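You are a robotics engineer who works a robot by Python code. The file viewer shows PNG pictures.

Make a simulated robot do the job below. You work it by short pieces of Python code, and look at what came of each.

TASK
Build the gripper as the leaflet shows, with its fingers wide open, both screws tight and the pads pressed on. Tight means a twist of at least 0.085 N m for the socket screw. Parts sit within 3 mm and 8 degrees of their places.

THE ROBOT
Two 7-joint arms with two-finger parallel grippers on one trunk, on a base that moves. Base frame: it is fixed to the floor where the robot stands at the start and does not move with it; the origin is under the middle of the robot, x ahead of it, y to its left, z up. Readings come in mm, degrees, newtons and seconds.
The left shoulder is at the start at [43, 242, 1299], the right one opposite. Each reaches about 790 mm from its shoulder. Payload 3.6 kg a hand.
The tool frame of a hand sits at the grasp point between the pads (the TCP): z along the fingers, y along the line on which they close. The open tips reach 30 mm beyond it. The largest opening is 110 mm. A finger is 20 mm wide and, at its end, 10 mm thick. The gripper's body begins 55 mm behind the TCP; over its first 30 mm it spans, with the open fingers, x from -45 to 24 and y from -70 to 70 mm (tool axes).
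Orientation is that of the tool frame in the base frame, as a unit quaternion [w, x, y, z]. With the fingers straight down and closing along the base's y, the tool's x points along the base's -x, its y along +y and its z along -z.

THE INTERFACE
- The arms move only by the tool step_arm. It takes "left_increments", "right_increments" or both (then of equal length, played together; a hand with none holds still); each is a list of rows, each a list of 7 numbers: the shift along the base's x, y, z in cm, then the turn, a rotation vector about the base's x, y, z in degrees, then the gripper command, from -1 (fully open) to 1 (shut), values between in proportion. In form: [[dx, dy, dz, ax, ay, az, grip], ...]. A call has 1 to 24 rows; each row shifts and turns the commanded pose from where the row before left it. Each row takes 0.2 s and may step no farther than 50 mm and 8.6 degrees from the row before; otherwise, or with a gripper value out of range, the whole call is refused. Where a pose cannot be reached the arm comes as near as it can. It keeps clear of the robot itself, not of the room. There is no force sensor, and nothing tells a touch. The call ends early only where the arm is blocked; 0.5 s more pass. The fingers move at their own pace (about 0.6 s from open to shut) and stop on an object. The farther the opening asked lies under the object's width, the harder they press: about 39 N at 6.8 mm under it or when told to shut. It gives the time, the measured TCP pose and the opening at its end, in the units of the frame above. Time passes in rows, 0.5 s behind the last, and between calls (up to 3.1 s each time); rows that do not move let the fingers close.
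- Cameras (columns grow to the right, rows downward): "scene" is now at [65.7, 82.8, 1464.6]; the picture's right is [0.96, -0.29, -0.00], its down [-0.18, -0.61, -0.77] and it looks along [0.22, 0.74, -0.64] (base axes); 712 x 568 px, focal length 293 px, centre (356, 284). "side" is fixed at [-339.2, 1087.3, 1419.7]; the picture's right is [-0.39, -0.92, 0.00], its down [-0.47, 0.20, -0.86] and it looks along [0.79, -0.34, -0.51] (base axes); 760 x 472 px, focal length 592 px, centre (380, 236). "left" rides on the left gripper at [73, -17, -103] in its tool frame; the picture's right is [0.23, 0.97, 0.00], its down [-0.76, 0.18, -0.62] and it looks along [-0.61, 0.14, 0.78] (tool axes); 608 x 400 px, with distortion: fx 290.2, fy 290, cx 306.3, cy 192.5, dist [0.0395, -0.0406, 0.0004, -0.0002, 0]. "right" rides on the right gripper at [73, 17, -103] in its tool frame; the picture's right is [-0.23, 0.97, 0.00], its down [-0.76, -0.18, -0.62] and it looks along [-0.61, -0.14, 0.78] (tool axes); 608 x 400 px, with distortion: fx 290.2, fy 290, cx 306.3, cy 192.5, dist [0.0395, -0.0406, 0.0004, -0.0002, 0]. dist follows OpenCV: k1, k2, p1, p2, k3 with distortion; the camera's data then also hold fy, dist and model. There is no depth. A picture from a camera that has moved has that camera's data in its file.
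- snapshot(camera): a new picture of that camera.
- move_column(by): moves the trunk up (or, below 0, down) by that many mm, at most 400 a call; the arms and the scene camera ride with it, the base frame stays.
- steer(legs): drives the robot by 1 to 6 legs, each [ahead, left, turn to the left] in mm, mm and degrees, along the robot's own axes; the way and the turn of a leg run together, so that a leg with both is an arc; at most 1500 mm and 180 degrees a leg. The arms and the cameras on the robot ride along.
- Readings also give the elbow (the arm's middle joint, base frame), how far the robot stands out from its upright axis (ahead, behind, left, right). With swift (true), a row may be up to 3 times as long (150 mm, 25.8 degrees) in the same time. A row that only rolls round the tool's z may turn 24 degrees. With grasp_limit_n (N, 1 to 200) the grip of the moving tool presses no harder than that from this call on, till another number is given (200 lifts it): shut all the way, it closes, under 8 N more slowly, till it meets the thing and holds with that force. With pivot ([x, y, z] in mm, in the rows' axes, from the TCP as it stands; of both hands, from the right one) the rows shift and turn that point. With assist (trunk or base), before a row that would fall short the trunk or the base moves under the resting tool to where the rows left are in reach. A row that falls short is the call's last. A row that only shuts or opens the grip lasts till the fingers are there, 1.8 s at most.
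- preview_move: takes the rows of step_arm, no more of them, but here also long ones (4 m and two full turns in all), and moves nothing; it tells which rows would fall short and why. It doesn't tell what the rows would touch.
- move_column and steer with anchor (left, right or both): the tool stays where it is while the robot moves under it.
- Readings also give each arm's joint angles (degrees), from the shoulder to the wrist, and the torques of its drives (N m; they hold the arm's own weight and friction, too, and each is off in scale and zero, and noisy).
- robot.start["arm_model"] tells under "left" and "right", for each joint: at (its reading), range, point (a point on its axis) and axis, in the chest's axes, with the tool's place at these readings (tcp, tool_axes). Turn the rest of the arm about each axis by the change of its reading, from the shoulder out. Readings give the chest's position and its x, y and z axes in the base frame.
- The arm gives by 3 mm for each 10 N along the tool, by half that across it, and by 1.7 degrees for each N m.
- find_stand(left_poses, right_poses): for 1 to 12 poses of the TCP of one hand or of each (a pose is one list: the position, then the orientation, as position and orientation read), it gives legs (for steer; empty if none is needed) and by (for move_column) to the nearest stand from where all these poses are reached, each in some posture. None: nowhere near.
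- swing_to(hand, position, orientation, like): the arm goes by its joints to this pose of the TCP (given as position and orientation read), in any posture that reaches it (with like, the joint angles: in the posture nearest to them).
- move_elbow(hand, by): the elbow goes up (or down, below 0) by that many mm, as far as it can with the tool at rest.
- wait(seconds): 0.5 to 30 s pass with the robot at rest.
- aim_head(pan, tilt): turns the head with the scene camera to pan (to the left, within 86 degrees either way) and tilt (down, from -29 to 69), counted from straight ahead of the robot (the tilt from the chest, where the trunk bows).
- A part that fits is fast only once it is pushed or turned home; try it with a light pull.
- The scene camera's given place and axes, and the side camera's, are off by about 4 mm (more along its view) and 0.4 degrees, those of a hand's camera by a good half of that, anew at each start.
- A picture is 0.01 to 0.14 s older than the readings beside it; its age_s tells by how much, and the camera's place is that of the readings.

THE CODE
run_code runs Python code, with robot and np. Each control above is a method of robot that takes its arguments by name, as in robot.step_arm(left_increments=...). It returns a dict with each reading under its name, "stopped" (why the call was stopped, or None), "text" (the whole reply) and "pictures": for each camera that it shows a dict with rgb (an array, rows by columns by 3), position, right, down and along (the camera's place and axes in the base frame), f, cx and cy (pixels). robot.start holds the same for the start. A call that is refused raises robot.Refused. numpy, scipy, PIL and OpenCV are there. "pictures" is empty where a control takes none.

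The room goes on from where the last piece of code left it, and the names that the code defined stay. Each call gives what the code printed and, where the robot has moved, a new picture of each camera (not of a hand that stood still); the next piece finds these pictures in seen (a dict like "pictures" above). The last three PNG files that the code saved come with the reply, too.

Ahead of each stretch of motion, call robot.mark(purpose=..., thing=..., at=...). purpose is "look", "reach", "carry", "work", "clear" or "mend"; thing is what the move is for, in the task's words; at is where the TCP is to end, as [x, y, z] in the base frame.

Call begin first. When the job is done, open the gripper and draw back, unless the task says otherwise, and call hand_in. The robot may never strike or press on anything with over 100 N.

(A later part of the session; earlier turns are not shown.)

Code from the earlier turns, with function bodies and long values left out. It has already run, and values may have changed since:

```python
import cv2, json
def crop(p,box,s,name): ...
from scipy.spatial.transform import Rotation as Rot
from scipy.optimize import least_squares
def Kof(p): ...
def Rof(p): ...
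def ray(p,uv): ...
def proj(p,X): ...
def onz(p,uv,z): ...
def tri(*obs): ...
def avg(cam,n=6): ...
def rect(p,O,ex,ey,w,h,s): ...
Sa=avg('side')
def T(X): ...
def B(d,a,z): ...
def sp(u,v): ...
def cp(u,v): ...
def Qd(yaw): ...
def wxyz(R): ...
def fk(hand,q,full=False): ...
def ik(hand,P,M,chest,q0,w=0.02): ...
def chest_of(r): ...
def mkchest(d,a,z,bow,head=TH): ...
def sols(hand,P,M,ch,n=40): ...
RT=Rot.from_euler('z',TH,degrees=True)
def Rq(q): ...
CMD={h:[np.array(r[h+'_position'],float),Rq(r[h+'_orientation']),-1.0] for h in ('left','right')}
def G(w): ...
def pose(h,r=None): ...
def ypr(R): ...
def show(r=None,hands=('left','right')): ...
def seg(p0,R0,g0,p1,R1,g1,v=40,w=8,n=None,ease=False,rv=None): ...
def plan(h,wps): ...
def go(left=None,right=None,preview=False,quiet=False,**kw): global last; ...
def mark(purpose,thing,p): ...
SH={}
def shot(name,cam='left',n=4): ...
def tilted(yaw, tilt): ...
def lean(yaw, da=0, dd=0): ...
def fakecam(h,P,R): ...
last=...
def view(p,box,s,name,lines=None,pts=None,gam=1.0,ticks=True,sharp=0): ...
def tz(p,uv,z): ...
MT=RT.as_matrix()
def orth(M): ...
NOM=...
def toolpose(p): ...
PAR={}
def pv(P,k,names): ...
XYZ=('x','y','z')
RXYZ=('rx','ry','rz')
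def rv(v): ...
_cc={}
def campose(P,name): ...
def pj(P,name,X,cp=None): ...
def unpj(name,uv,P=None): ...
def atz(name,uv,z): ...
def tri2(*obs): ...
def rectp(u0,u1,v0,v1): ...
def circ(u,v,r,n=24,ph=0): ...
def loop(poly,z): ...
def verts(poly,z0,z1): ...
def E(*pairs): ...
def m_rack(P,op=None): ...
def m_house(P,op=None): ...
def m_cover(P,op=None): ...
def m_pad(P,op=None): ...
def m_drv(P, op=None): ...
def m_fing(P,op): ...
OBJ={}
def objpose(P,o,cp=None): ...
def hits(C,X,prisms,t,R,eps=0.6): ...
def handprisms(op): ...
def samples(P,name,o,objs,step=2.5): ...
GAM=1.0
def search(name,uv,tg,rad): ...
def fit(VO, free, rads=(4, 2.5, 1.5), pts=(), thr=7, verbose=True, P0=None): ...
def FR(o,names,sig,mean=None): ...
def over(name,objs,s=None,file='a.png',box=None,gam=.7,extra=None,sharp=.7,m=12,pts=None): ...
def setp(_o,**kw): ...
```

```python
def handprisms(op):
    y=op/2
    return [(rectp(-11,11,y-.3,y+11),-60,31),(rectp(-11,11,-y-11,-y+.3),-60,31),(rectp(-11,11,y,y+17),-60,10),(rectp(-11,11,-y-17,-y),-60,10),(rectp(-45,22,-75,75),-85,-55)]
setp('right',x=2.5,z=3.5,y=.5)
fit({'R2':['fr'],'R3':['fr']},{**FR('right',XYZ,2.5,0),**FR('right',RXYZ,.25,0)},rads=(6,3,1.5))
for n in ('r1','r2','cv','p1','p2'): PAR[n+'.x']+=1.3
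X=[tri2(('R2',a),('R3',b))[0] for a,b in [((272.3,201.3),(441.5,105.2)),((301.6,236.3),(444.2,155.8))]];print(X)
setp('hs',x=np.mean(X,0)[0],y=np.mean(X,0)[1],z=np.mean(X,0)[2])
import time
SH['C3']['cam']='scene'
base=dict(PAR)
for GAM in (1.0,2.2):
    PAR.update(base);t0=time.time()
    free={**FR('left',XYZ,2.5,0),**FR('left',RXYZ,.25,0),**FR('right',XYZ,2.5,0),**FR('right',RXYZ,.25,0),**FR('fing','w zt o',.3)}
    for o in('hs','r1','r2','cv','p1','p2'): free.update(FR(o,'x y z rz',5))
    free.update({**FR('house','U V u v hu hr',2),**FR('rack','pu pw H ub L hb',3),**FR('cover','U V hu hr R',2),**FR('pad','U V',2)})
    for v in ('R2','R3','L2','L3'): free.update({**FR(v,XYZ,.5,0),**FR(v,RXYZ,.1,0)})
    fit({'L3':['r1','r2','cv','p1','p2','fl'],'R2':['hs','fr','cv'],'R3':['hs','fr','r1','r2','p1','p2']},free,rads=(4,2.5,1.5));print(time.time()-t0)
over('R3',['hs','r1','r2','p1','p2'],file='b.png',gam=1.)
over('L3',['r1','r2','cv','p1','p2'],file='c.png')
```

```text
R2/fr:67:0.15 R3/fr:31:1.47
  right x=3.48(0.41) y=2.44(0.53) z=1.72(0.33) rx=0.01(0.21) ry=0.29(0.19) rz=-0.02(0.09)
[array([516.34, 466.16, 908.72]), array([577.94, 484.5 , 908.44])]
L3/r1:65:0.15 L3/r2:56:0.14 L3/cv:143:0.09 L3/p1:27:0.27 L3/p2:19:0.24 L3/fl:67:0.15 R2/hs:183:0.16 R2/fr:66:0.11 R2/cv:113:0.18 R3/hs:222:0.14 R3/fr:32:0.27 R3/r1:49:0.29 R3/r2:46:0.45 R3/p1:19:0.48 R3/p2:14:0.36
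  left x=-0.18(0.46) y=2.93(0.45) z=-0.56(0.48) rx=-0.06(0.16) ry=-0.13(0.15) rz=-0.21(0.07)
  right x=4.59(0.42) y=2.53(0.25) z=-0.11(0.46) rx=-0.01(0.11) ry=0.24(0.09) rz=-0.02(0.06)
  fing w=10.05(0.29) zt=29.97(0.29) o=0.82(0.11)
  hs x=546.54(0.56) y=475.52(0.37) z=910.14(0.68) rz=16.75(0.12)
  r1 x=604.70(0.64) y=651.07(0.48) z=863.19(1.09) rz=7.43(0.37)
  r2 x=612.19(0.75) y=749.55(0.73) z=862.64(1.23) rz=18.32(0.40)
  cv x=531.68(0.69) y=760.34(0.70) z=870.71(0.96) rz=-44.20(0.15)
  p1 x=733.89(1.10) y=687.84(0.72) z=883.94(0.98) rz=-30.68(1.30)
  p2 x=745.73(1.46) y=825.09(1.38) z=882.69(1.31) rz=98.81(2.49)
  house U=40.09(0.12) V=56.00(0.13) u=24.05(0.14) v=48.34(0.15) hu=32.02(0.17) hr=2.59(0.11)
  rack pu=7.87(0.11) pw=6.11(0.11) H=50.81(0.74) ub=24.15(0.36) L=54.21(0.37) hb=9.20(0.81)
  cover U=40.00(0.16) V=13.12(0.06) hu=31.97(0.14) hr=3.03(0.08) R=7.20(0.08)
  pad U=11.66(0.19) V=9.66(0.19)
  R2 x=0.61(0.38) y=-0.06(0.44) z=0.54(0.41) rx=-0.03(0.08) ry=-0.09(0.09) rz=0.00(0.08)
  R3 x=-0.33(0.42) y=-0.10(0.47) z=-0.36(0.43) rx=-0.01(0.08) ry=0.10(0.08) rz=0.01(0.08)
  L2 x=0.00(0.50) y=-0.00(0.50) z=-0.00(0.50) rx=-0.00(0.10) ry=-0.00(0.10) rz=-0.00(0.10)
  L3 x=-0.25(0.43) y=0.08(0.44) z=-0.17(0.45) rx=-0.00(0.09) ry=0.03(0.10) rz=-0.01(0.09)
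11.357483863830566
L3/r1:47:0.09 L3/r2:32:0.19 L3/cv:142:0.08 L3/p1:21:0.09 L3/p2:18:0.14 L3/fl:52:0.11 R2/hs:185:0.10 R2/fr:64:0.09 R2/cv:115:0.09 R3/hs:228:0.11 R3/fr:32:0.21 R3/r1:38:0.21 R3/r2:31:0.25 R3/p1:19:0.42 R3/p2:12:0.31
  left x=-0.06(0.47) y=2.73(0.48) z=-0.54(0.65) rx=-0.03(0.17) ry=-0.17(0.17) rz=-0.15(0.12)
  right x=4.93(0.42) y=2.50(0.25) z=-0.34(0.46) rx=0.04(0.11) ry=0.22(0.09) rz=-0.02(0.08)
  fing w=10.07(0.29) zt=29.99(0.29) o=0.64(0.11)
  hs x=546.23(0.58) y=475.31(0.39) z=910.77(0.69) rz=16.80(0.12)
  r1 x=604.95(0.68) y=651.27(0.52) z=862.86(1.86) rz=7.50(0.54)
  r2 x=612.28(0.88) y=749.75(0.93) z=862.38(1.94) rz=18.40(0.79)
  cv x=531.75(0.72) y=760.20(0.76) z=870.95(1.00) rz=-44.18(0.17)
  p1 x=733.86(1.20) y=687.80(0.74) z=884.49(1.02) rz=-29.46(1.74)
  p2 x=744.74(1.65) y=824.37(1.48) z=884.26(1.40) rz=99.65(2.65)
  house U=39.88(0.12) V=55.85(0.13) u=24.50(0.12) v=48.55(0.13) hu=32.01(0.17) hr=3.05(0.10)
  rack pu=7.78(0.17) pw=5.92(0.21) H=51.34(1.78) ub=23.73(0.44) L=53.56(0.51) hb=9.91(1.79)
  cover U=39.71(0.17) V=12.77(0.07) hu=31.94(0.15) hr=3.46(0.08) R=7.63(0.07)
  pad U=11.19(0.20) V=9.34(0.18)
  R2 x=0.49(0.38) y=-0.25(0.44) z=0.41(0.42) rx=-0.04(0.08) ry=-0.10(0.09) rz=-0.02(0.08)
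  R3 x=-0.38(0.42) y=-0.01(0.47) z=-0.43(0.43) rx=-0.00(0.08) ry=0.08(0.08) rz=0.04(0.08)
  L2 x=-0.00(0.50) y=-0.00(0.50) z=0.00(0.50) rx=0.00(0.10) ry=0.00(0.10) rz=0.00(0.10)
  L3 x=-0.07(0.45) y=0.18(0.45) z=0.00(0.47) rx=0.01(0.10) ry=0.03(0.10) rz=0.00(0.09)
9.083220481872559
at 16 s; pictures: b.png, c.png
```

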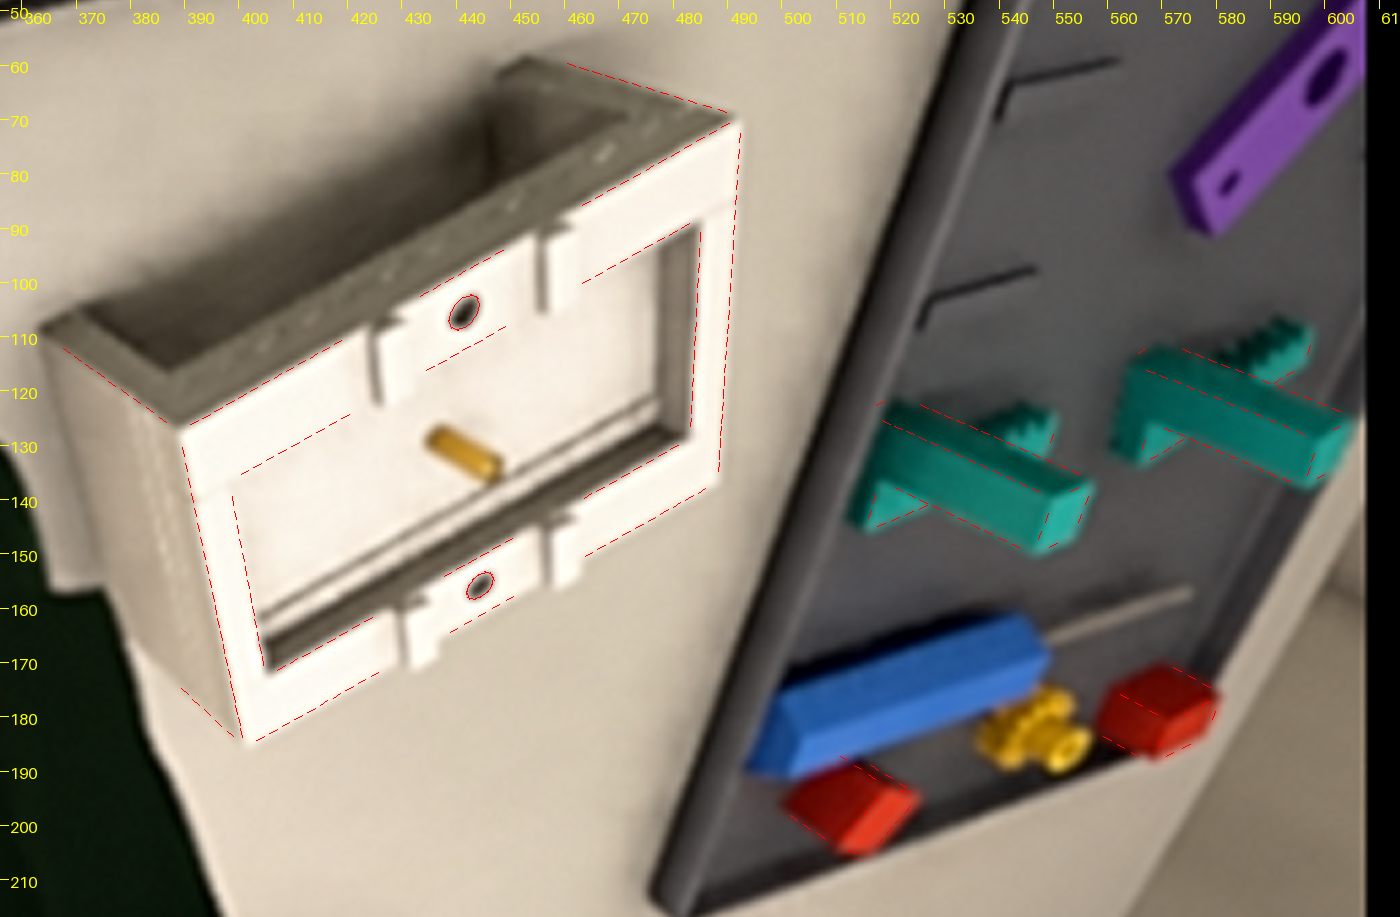

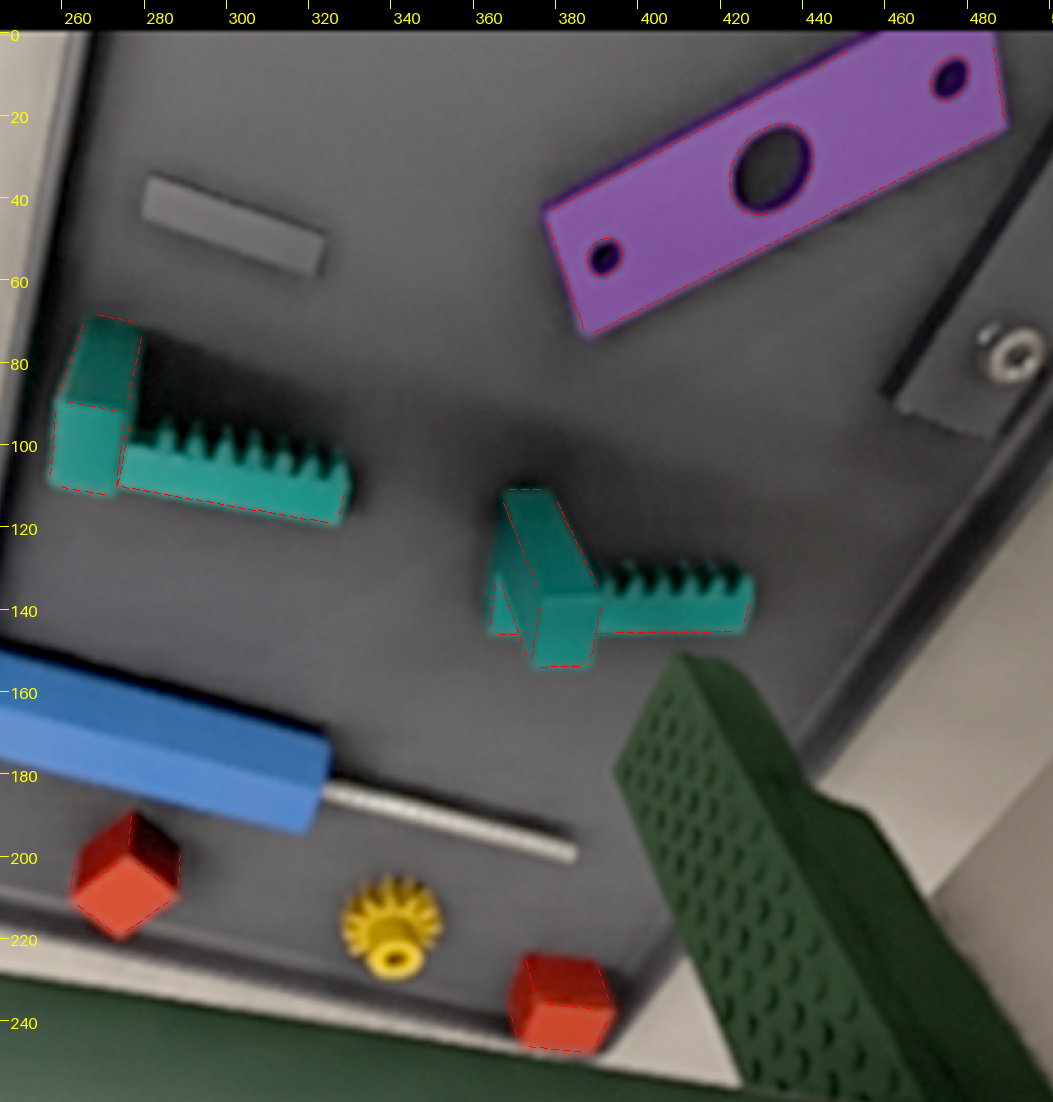

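```python
GAM=1.4
def now(h='left',name=None,n=4):
    name=name or (h[0].upper()+str(len(SH)));p=shot(name,h,n);t,R=toolpose(p)
    Rb=Rot.from_matrix(MT@R)
    print(name,'tool',t,ypr(Rb),'cam-cmd',t-T(CMD[h][0]),np.degrees(MT.T@(Rb*CMD[h][1].inv()).as_rotvec()),'open',p['open'])
    return name
mark("reach","first rack",(604.8,651.1,919))
go(left=[dict(p=(604.8,651.1,952),yaw=7.5,g=G(40),n=4)])
n=now('left','L4')
over('L4',['r1','r2','fl'],file='a.png')
```

```text
left T [604.23 652.89 950.4 ] yaw,tilt [ 7.75  0.11 -0.02] err [-0.57  1.79 -1.6 ] [ 0.03 -0.11  0.25] open 39.7 
   q [105.8, 32.0, -105.4, 100.1, 121.3, -92.5, 101.6] tau [16.3, -1.04, 7.24, -1.16, 0.03, -0.15, -0.01]
t 17.7 stopped None
L4 tool [604.16 652.39 950.51] [ 7.59  0.18 -0.02] cam-cmd [-0.64  1.29 -1.49] [-0.02 -0.18  0.09] open 39.7
at 18 s; pictures: scene, left, side, a.png
```

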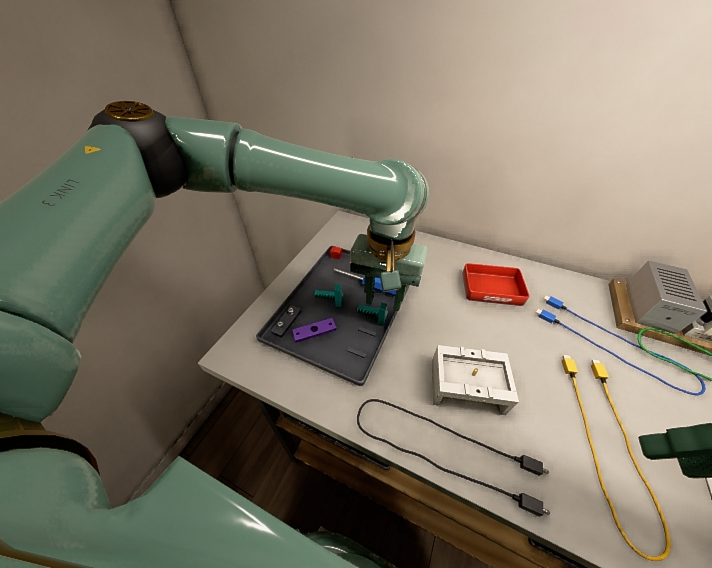

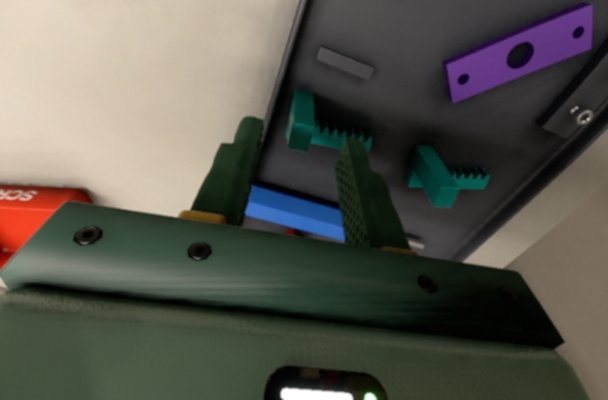

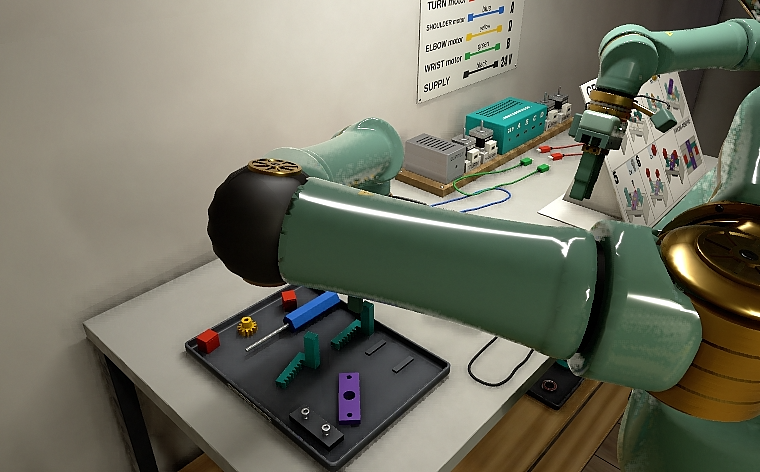

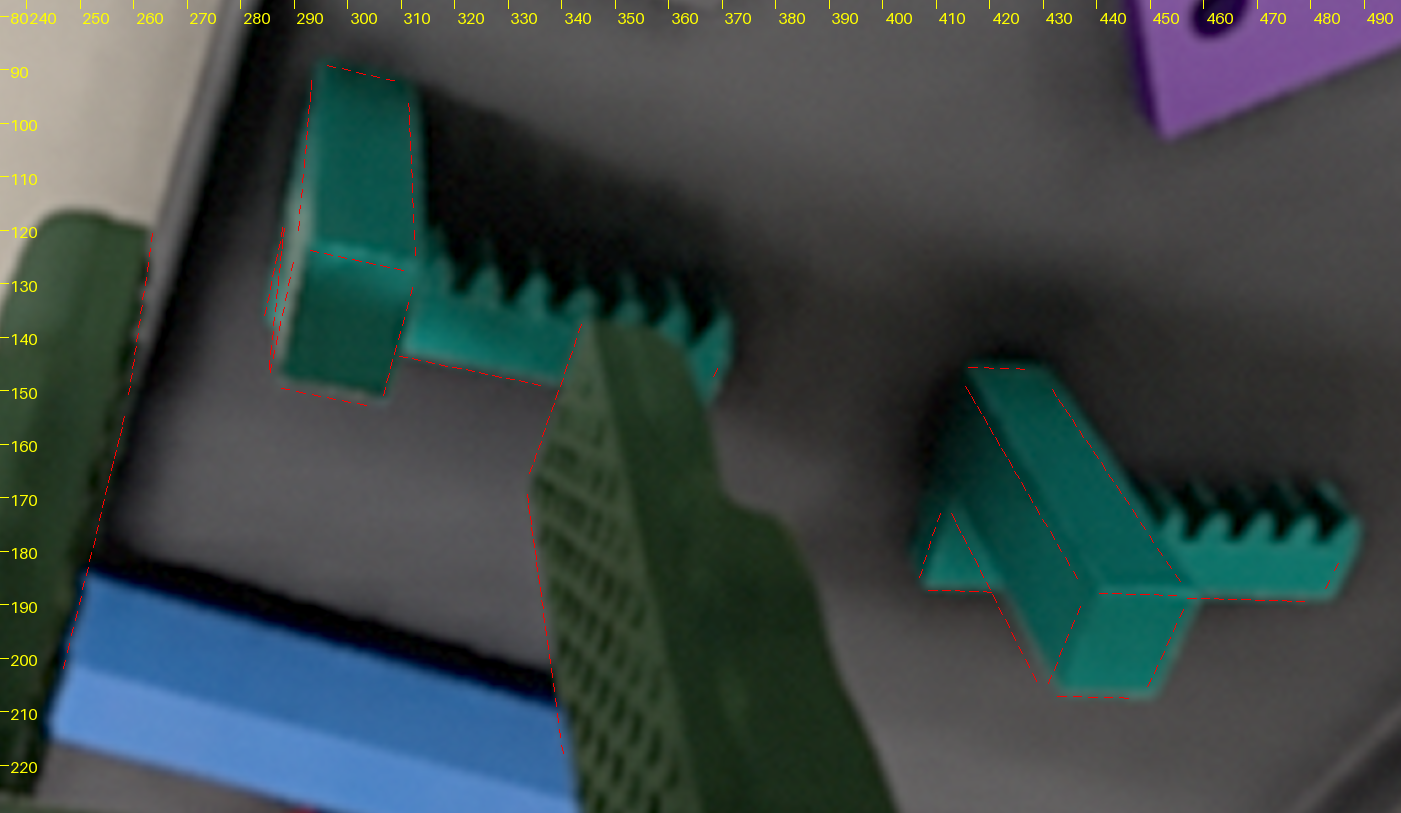

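```python
def VF(v,s=.7,a=.1): return {**FR(v,XYZ,s,0),**FR(v,RXYZ,a,0)}
CAML={**FR('left',XYZ,2.5,0),**FR('left',RXYZ,.25,0)};CAMR={**FR('right',XYZ,2.5,0),**FR('right',RXYZ,.25,0)}
free={**CAML,**CAMR,'fing.w':(.3,10),'fing.zt':(.3,30),'fing.o':(1,0)}
for o in('hs','r1','r2','cv','p1','p2'): free.update(FR(o,'x y z rz',5))
free.update({**FR('house','U V u v hu hr',2),**FR('rack','pu pw H ub L hb',3),**FR('cover','U V hu hr R',2),**FR('pad','U V',2)})
for v in ('R2','R3','L3','L4'): free.update(VF(v))
VO={'L3':['r1','r2','cv','p1','p2','fl'],'L4':['r1','r2','cv','fl'],'R2':['hs','fr','cv'],'R3':['hs','fr','r1','r2','p1','p2']}
fit(VO,free,rads=(4,2.5,1.5),thr=5)
def rel(name,o):
    cp=campose(PAR,name);t,R=objpose(PAR,o,cp);F=np.diag([-1.,1,-1]);M=(cp[3]@F).T
    return M@(t-cp[2]),np.degrees(Rot.from_matrix(M@R).as_rotvec())
print(rel('L4','r1'))
over('L4',['r1','r2','fl'],file='a.png')
```

```text
L3/r1:62:0.20 L3/r2:59:0.21 L3/cv:144:0.09 L3/p1:27:0.18 L3/p2:20:0.20 L3/fl:67:0.17 L4/r1:78:0.35 L4/r2:85:0.34 L4/cv:196:0.09 L4/fl:40:0.49 R2/hs:186:0.14 R2/fr:66:0.10 R2/cv:113:0.15 R3/hs:226:0.14 R3/fr:33:0.23 R3/r1:48:0.22 R3/r2:46:0.33 R3/p1:18:0.27 R3/p2:15:0.44
  left x=-0.13(0.44) y=2.20(0.34) z=-0.69(0.48) rx=-0.04(0.15) ry=-0.35(0.12) rz=-0.16(0.08)
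  right x=4.83(0.40) y=2.29(0.25) z=-0.58(0.43) rx=-0.06(0.10) ry=0.16(0.09) rz=0.01(0.06)
  fing w=10.08(0.29) zt=30.03(0.29) o=0.87(0.09)
  hs x=545.75(0.60) y=475.56(0.44) z=910.84(0.74) rz=16.81(0.11)
  r1 x=604.15(0.63) y=651.35(0.46) z=863.79(1.21) rz=7.40(0.34)
  r2 x=611.54(0.73) y=749.98(0.76) z=863.34(1.31) rz=18.47(0.35)
  cv x=531.00(0.63) y=760.71(0.71) z=870.71(0.87) rz=-44.11(0.13)
  p1 x=733.31(1.03) y=688.49(0.66) z=884.39(0.92) rz=-29.70(1.42)
  p2 x=744.30(1.42) y=825.56(1.29) z=883.96(1.25) rz=99.18(2.50)
  house U=39.95(0.13) V=55.91(0.15) u=24.19(0.13) v=48.41(0.15) hu=31.98(0.17) hr=2.75(0.11)
  rack pu=7.85(0.11) pw=5.82(0.08) H=50.85(0.95) ub=23.99(0.34) L=54.19(0.35) hb=9.28(0.97)
  cover U=40.04(0.15) V=12.99(0.05) hu=32.05(0.13) hr=3.29(0.05) R=7.46(0.06)
  pad U=11.50(0.17) V=9.57(0.19)
  R2 x=0.35(0.48) y=-0.30(0.55) z=0.80(0.52) rx=-0.08(0.08) ry=-0.07(0.09) rz=0.03(0.08)
  R3 x=-0.39(0.53) y=0.16(0.63) z=-0.51(0.55) rx=0.01(0.08) ry=0.08(0.08) rz=0.01(0.08)
  L3 x=-0.54(0.46) y=0.34(0.48) z=-0.10(0.49) rx=0.01(0.09) ry=0.02(0.09) rz=0.01(0.08)
  L4 x=0.65(0.46) y=-0.25(0.45) z=-0.22(0.48) rx=-0.00(0.09) ry=0.01(0.09) rz=-0.03(0.08)
(array([ -1.01,  -0.64, -86.51]), array([ 0.04,  0.17, -0.16]))
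at 18 s; pictures: a.png
```

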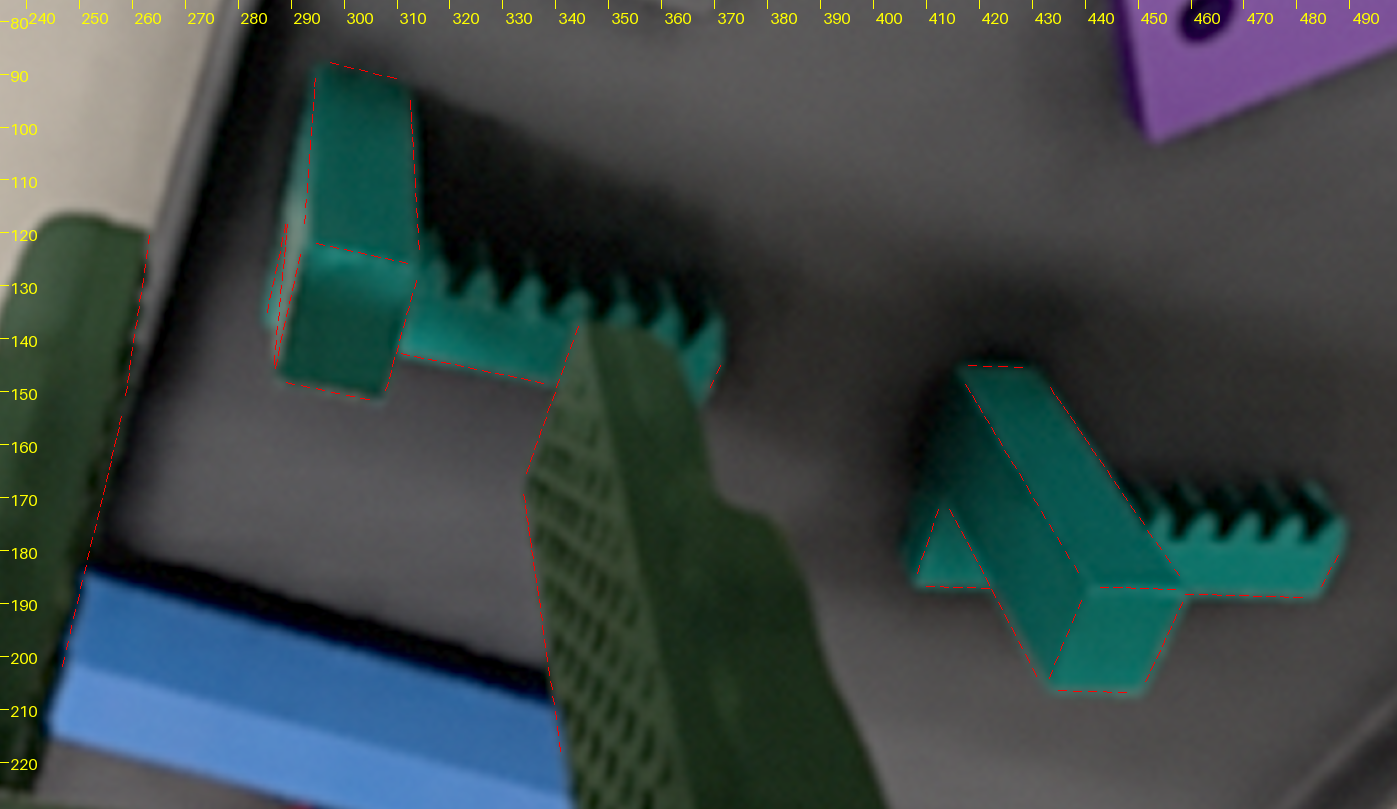

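```python
go(left=[dict(dp=(-.8,-.6,-31.5),g=G(26),n=3),dict(g=1,n=1)])
now('left','L5')
def inhouse(u,v,z): 
    t,R=objpose(PAR,'hs');return t+R@np.array([u,v,z],float)
print(inhouse(0,-42,0))
over('L5',['r1','r2','fl'],file='a.png')
if 8<last['left_opening']<13:
    tgt=inhouse(-.5,-41,70);mark("carry","first rack",inhouse(0,-42,45))
    go(left=[dict(dp=(0,0,45),n=2),dict(dp=(-10,-40,30),n=2),dict(p=tgt+[5,25,8],yaw=16.8,v=42),dict(p=tgt,n=2)])
    now('left','L6');now('right','R6')
```

```text
left T [603.39 650.3  921.8 ] yaw,tilt [7.49 0.15 0.21] err [-0.61 -0.2   1.3 ] [ 0.25 -0.05 -0.01] open 10.9 
   q [102.2, 31.0, -106.2, 99.2, 117.0, -89.9, 101.3] tau [15.35, -0.07, 7.18, -0.65, 0.0, 0.07, 0.02]
t 19.4 stopped None
L5 tool [603.12 649.59 920.32] [ 7.58 -0.05  0.16] cam-cmd [-0.88 -0.91 -0.18] [0.16 0.05 0.08] open 10.9
[557.9  435.35 910.84]
left T [553.08 438.77 981.1 ] yaw,tilt [16.81 -0.01 -0.11] err [-4.05  2.6   0.26] [-0.11 -0.04  0.01] open 10.6 
   q [111.5, -2.8, -105.5, 84.8, 130.9, -89.8, 126.8] tau [14.85, 1.99, 6.92, -1.76, -0.01, -0.02, 0.02]
t 22.0 stopped None
L6 tool [552.63 438.29 979.31] [16.87 -0.   -0.14] cam-cmd [-4.5   2.13 -1.54] [-0.14  0.    0.07] open 10.6
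R6 tool [ 475.95  290.72 1024.72] [ 7.62  0.12 19.39] cam-cmd [ 0.95  0.72 -0.28] [-0.22 -0.16  0.09] open 36.3
at 22 s; pictures: scene, left, side, a.png
```

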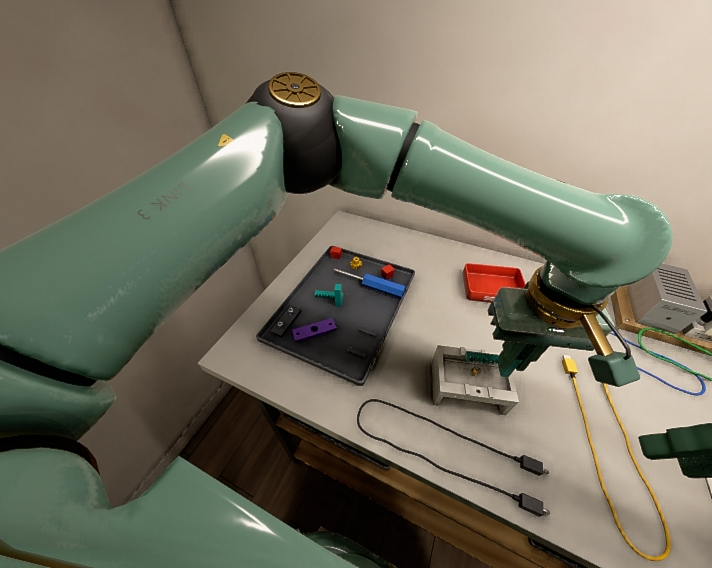

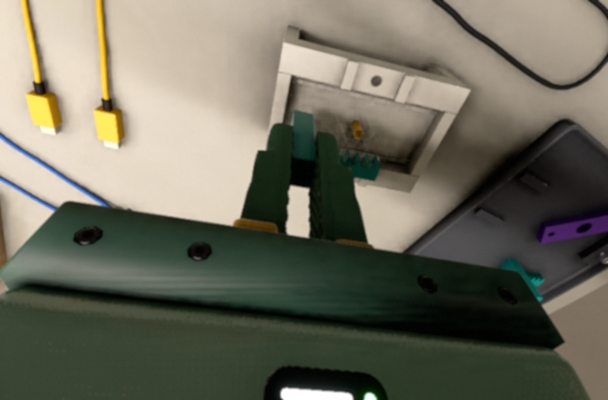

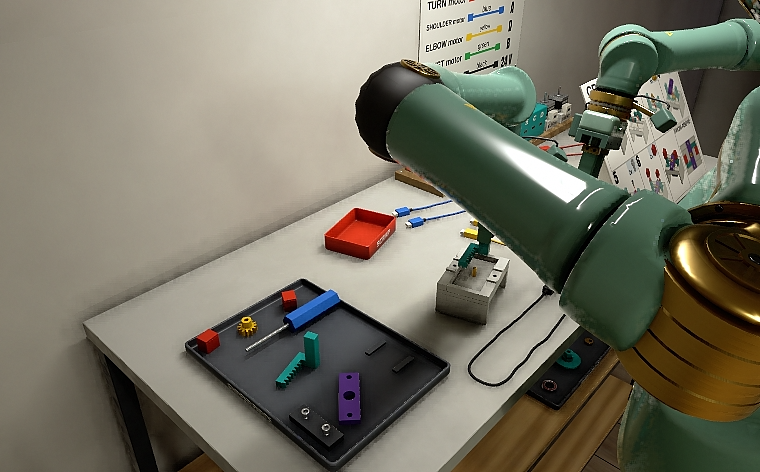

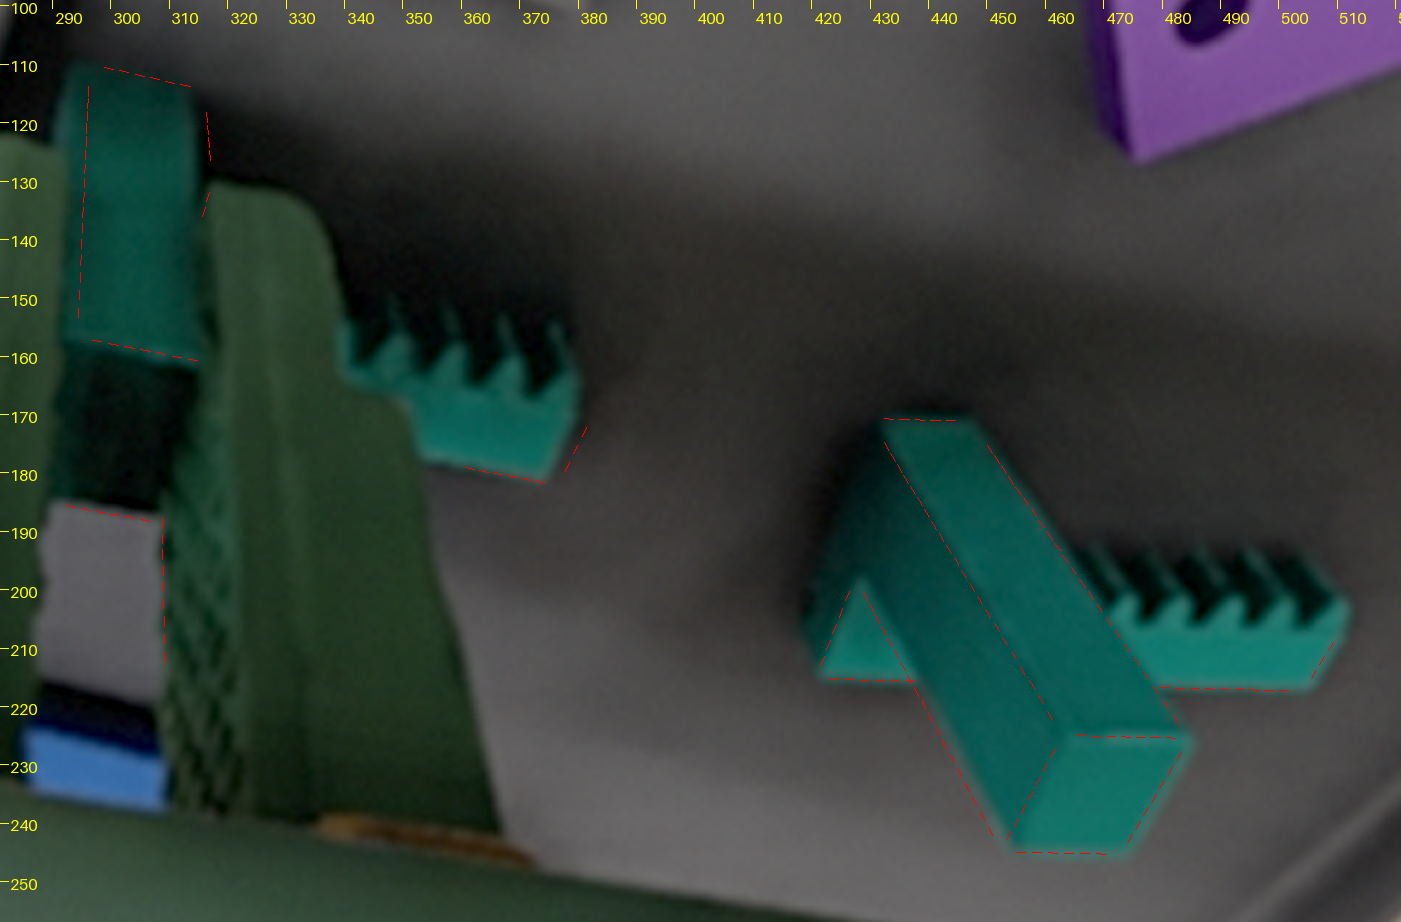

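```python
OBJ['r1h']=(m_rack,'left');setp('r1h',x=.8,y=0,z=-56.3,rz=0)
over('L6',['hs','r1h'],file='a.png',gam=1)
view(SH['R6'],(355,45,535,195),7,'b.png',gam=1,sharp=.7)
print(last['text'])
```

```text
t: 22.0
left_position: [323.5, 627.5, 981.1]
left_orientation: [0.0, -0.351, 0.936, -0.001]
left_opening: 10.6
left_joint angles: [111.5, -2.8, -105.5, 84.8, 130.9, -89.8, 126.8]
left_joint torques: [14.85, 1.99, 6.92, -1.76, -0.01, -0.02, 0.02]
left_elbow: [152.9, 852.5, 1241.3]
right_position: [313.4, 459.5, 1023.8]
right_orientation: [-0.024, -0.275, 0.946, 0.171]
right_opening: 36.3
right_joint angles: [115.6, 72.1, -102.4, 134.4, -98.9, 84.8, -152.1]
right_joint torques: [10.93, -0.58, 5.97, -0.14, -0.04, -0.07, -0.16]
right_elbow: [291.6, 116.2, 1205.5]
left joints allow a turn about the tool's z of: [330.0, -70.0]
trunk travel left (down, up): [-293.0, 470.0]
robot x, y, heading: [-108.0, 518.0, 25.0]
stands out: [493.0, 302.0, 298.0, 596.0]
chest position: [-55.0, 538.3, 1178.7]
chest axes: [[0.8967, 0.4145, -0.1551], [-0.4196, 0.9077, 0.0], [0.1407, 0.0651, 0.9879]]
head pan, tilt: [25.1, 45.9]
at 22 s; pictures: a.png, b.png
```

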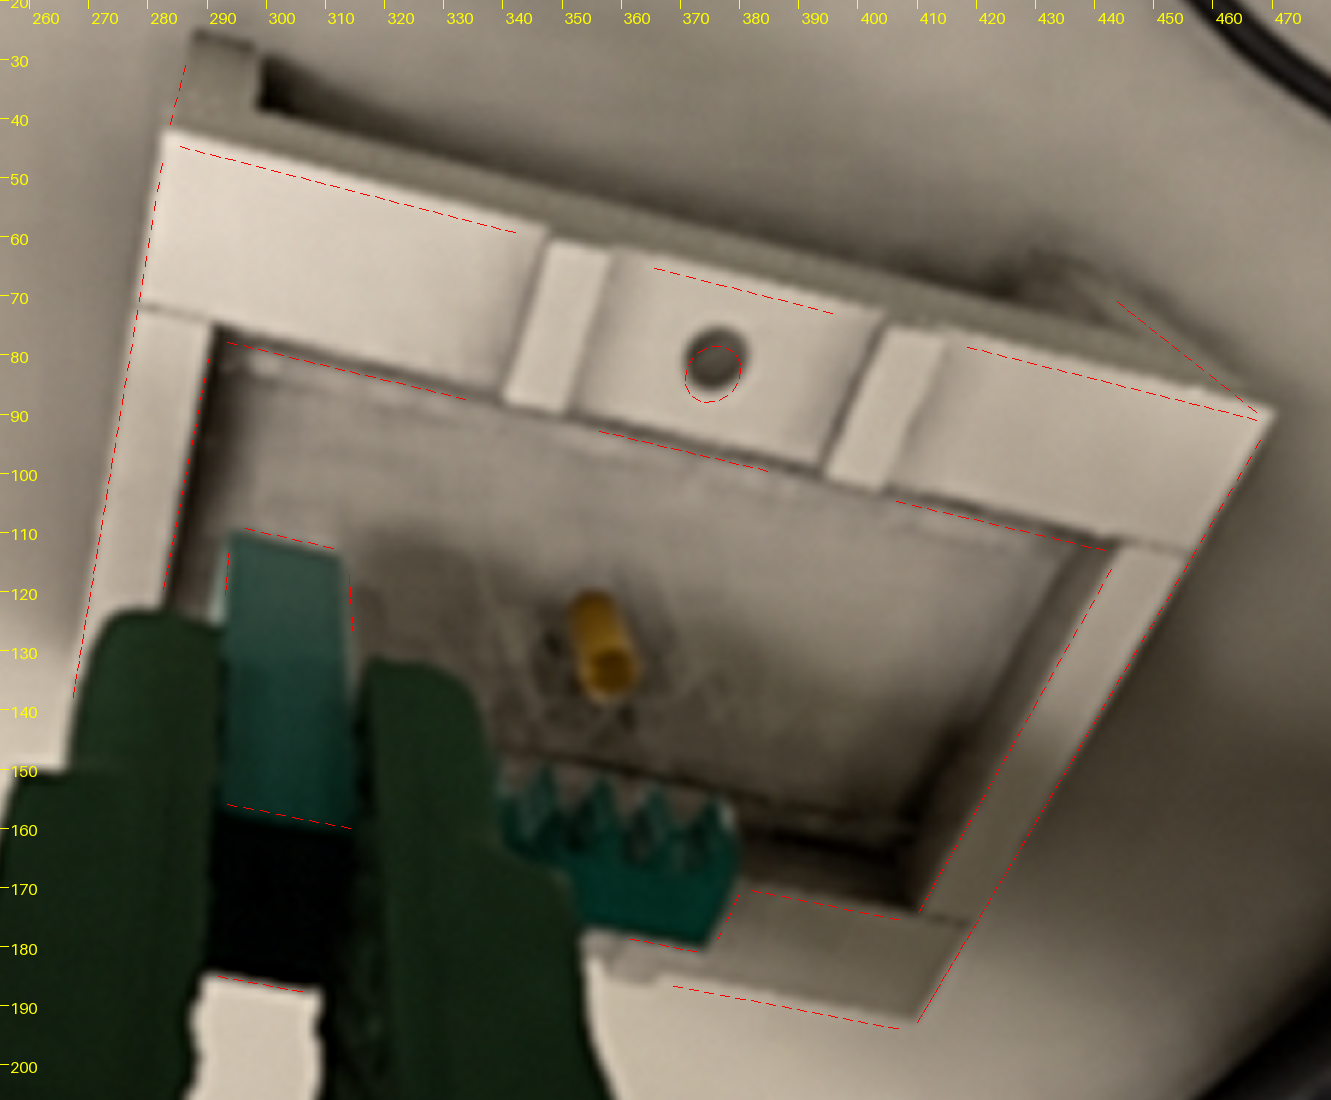

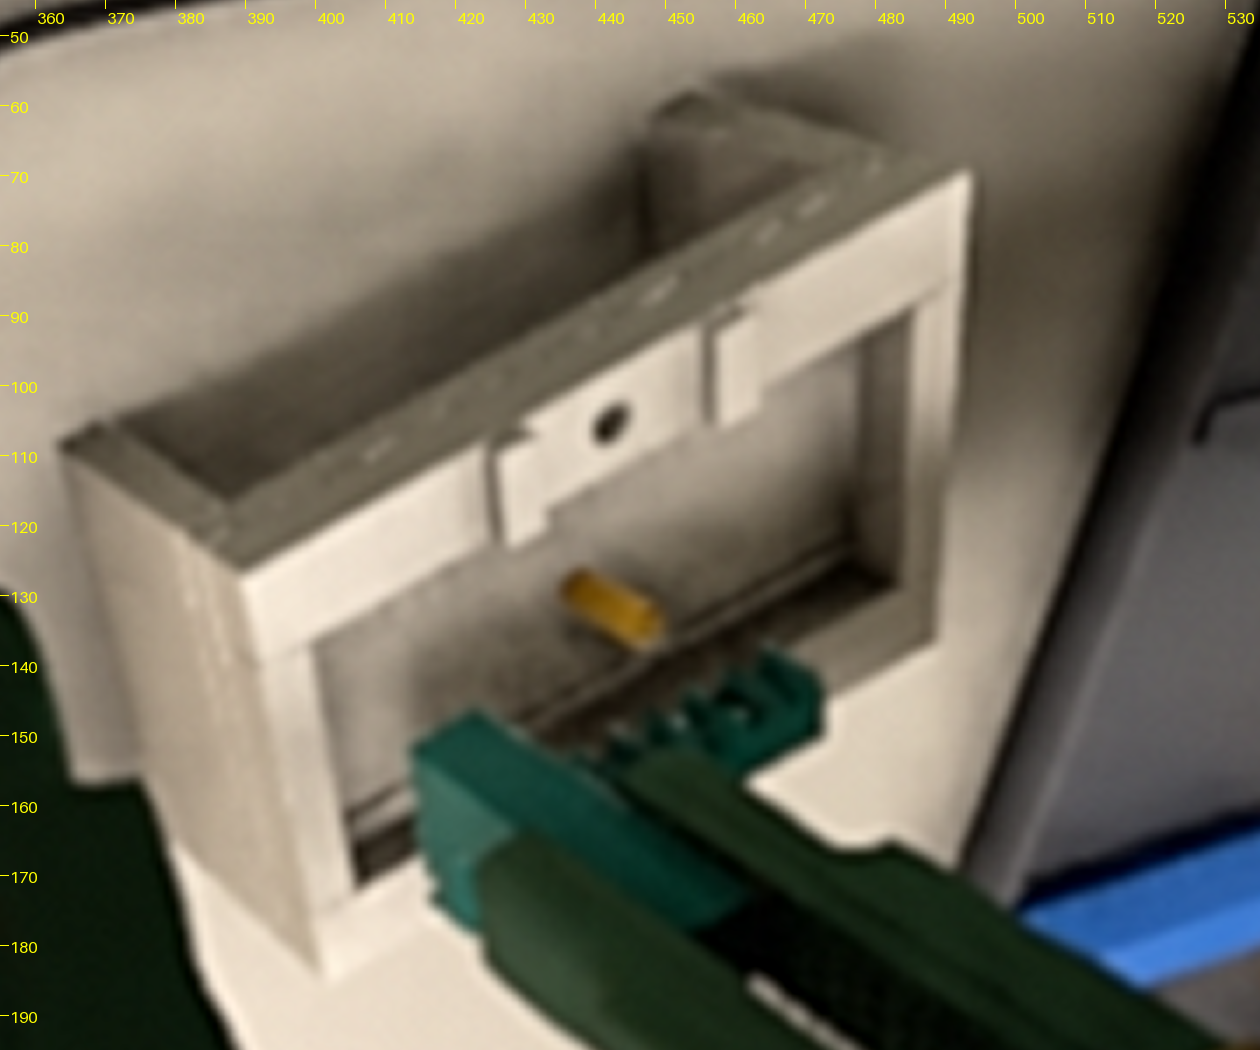

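```python
FLIP=np.diag([-1.,1,-1])
def objpose(P,o,cp=None):
    par=OBJ[o][1];k=OBJ[o][3] if len(OBJ[o])>3 else o
    R=rv([P.get(k+'.rx',0),P.get(k+'.ry',0),0])@rv([0,0,P.get(k+'.rz',0)]);t=pv(P,k,XYZ)
    if len(OBJ[o])>2 and OBJ[o][2] is not None: R=OBJ[o][2]@R
    if par is None: return t,R
    if par in NOM or par[0]=='@':
        if par[0]=='@': cp=campose(P,par[1:])
        F=FLIP if not getattr(OBJ[o][0],'toolframe',False) else np.eye(3)
        return cp[2]+cp[3]@F@t,cp[3]@F@R
    t0,R0=objpose(P,par,cp);return t0+R0@t,R0@R
m_fing.toolframe=True
def handocc(v):
    op=SH[v]['open']
    def m(P,_=None): return E([[0,0,0],[0,0,1]]),handprisms(op)+[(rectp(-50,100,-50,50),-250,-85)]
    m.toolframe=True;OBJ['occ'+v]=(m,'@'+v);return '~occ'+v
def seenfrom(o,v):
    OBJ[o+'_'+v]=(OBJ[o][0],'@'+v,OBJ[o][2] if len(OBJ[o])>2 else None,o);return o+'_'+v
def relto(o,ref,v):
    cp=campose(PAR,v);t,R=objpose(PAR,o,cp);t0,R0=objpose(PAR,ref,cp)
    return R0.T@(t-t0),np.degrees(Rot.from_matrix(R0.T@R).as_rotvec())
setp('L6',x=1.2)
for v in ('L5','L6','R6'): free.update(VF(v))
free.update({**FR('r1h',XYZ,3),**FR('r1h',RXYZ,.5,0)})
VO.update({'L5':['r1h','r2','cv'],'L6':['r1h','hs'],'R6':['hs',seenfrom('r1h','L6'),handocc('L6'),'fr']})
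t0=time.time();fit(VO,free,rads=(3,1.5),thr=5);print(time.time()-t0)
print(relto('r1h','hs','L6'))
over('L6',['hs','r1h'],file='a.png',gam=1)
over('R6',VO['R6'][:3],file='b.png',gam=1)
```

```text
L3/r1:62:0.21 L3/r2:59:0.23 L3/cv:144:0.09 L3/p1:27:0.19 L3/p2:20:0.18 L3/fl:68:0.18 L4/r1:77:0.47 L4/r2:83:0.30 L4/cv:196:0.09 L4/fl:40:0.48 R2/hs:187:0.18 R2/fr:66:0.09 R2/cv:115:0.17 R3/hs:227:0.17 R3/fr:33:0.18 R3/r1:49:0.22 R3/r2:46:0.44 R3/p1:18:0.25 R3/p2:15:0.50 L5/r1h:28:0.28 L5/r2:108:0.34 L5/cv:158:0.07 L6/r1h:36:0.22 L6/hs:271:0.13 R6/hs:193:0.14 R6/r1h_L6:23:0.57 R6/fr:33:0.18
  left x=0.09(0.39) y=2.31(0.30) z=-0.68(0.44) rx=0.04(0.12) ry=-0.29(0.10) rz=-0.15(0.07)
  right x=4.88(0.37) y=2.27(0.20) z=-0.71(0.40) rx=-0.09(0.09) ry=0.15(0.07) rz=0.03(0.06)
  fing w=10.09(0.29) zt=30.02(0.29) o=0.91(0.07)
  hs x=545.43(0.49) y=475.35(0.35) z=911.17(0.59) rz=16.83(0.08)
  r1 x=603.78(0.53) y=651.29(0.40) z=864.63(0.78) rz=7.40(0.32)
  r2 x=611.09(0.61) y=749.64(0.65) z=864.49(0.87) rz=18.58(0.28)
  cv x=530.86(0.54) y=760.59(0.62) z=870.78(0.75) rz=-44.10(0.11)
  p1 x=733.02(0.88) y=688.48(0.58) z=884.62(0.80) rz=-29.65(1.42)
  p2 x=743.88(1.27) y=825.34(1.16) z=884.28(1.13) rz=99.25(2.50)
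  house U=39.83(0.09) V=55.94(0.12) u=24.42(0.07) v=48.37(0.11) hu=31.92(0.14) hr=2.89(0.08)
  rack pu=7.74(0.09) pw=5.78(0.07) H=50.42(0.49) ub=24.22(0.29) L=54.12(0.27) hb=8.44(0.55)
  cover U=39.97(0.14) V=12.98(0.05) hu=32.00(0.12) hr=3.31(0.05) R=7.48(0.05)
  pad U=11.49(0.17) V=9.58(0.19)
  R2 x=0.33(0.41) y=-0.48(0.50) z=0.99(0.46) rx=-0.09(0.07) ry=-0.06(0.08) rz=-0.00(0.07)
  R3 x=-0.39(0.44) y=0.03(0.47) z=-0.33(0.48) rx=0.01(0.07) ry=0.07(0.08) rz=0.02(0.07)
  L3 x=-0.77(0.40) y=0.38(0.42) z=-0.22(0.44) rx=0.01(0.09) ry=0.04(0.09) rz=0.03(0.07)
  L4 x=0.42(0.38) y=-0.24(0.38) z=-0.26(0.41) rx=-0.00(0.08) ry=0.02(0.08) rz=-0.03(0.07)
  L5 x=0.23(0.38) y=-0.16(0.39) z=-0.19(0.42) rx=-0.01(0.09) ry=-0.02(0.09) rz=0.00(0.08)
  L6 x=0.79(0.35) y=0.49(0.34) z=0.37(0.39) rx=0.01(0.09) ry=-0.03(0.09) rz=-0.03(0.08)
  R6 x=-0.56(0.45) y=-0.01(0.46) z=-0.42(0.49) rx=0.00(0.08) ry=-0.01(0.08) rz=0.03(0.08)
  r1h x=1.04(0.49) y=-0.14(0.23) z=-56.17(0.84) rx=-0.12(0.41) ry=0.15(0.31) rz=-0.03(0.30)
16.305161476135254
(array([ -1.91, -37.59,  12.33]), array([-0.26,  0.16, -0.03]))
at 22 s; pictures: a.png, b.png
```

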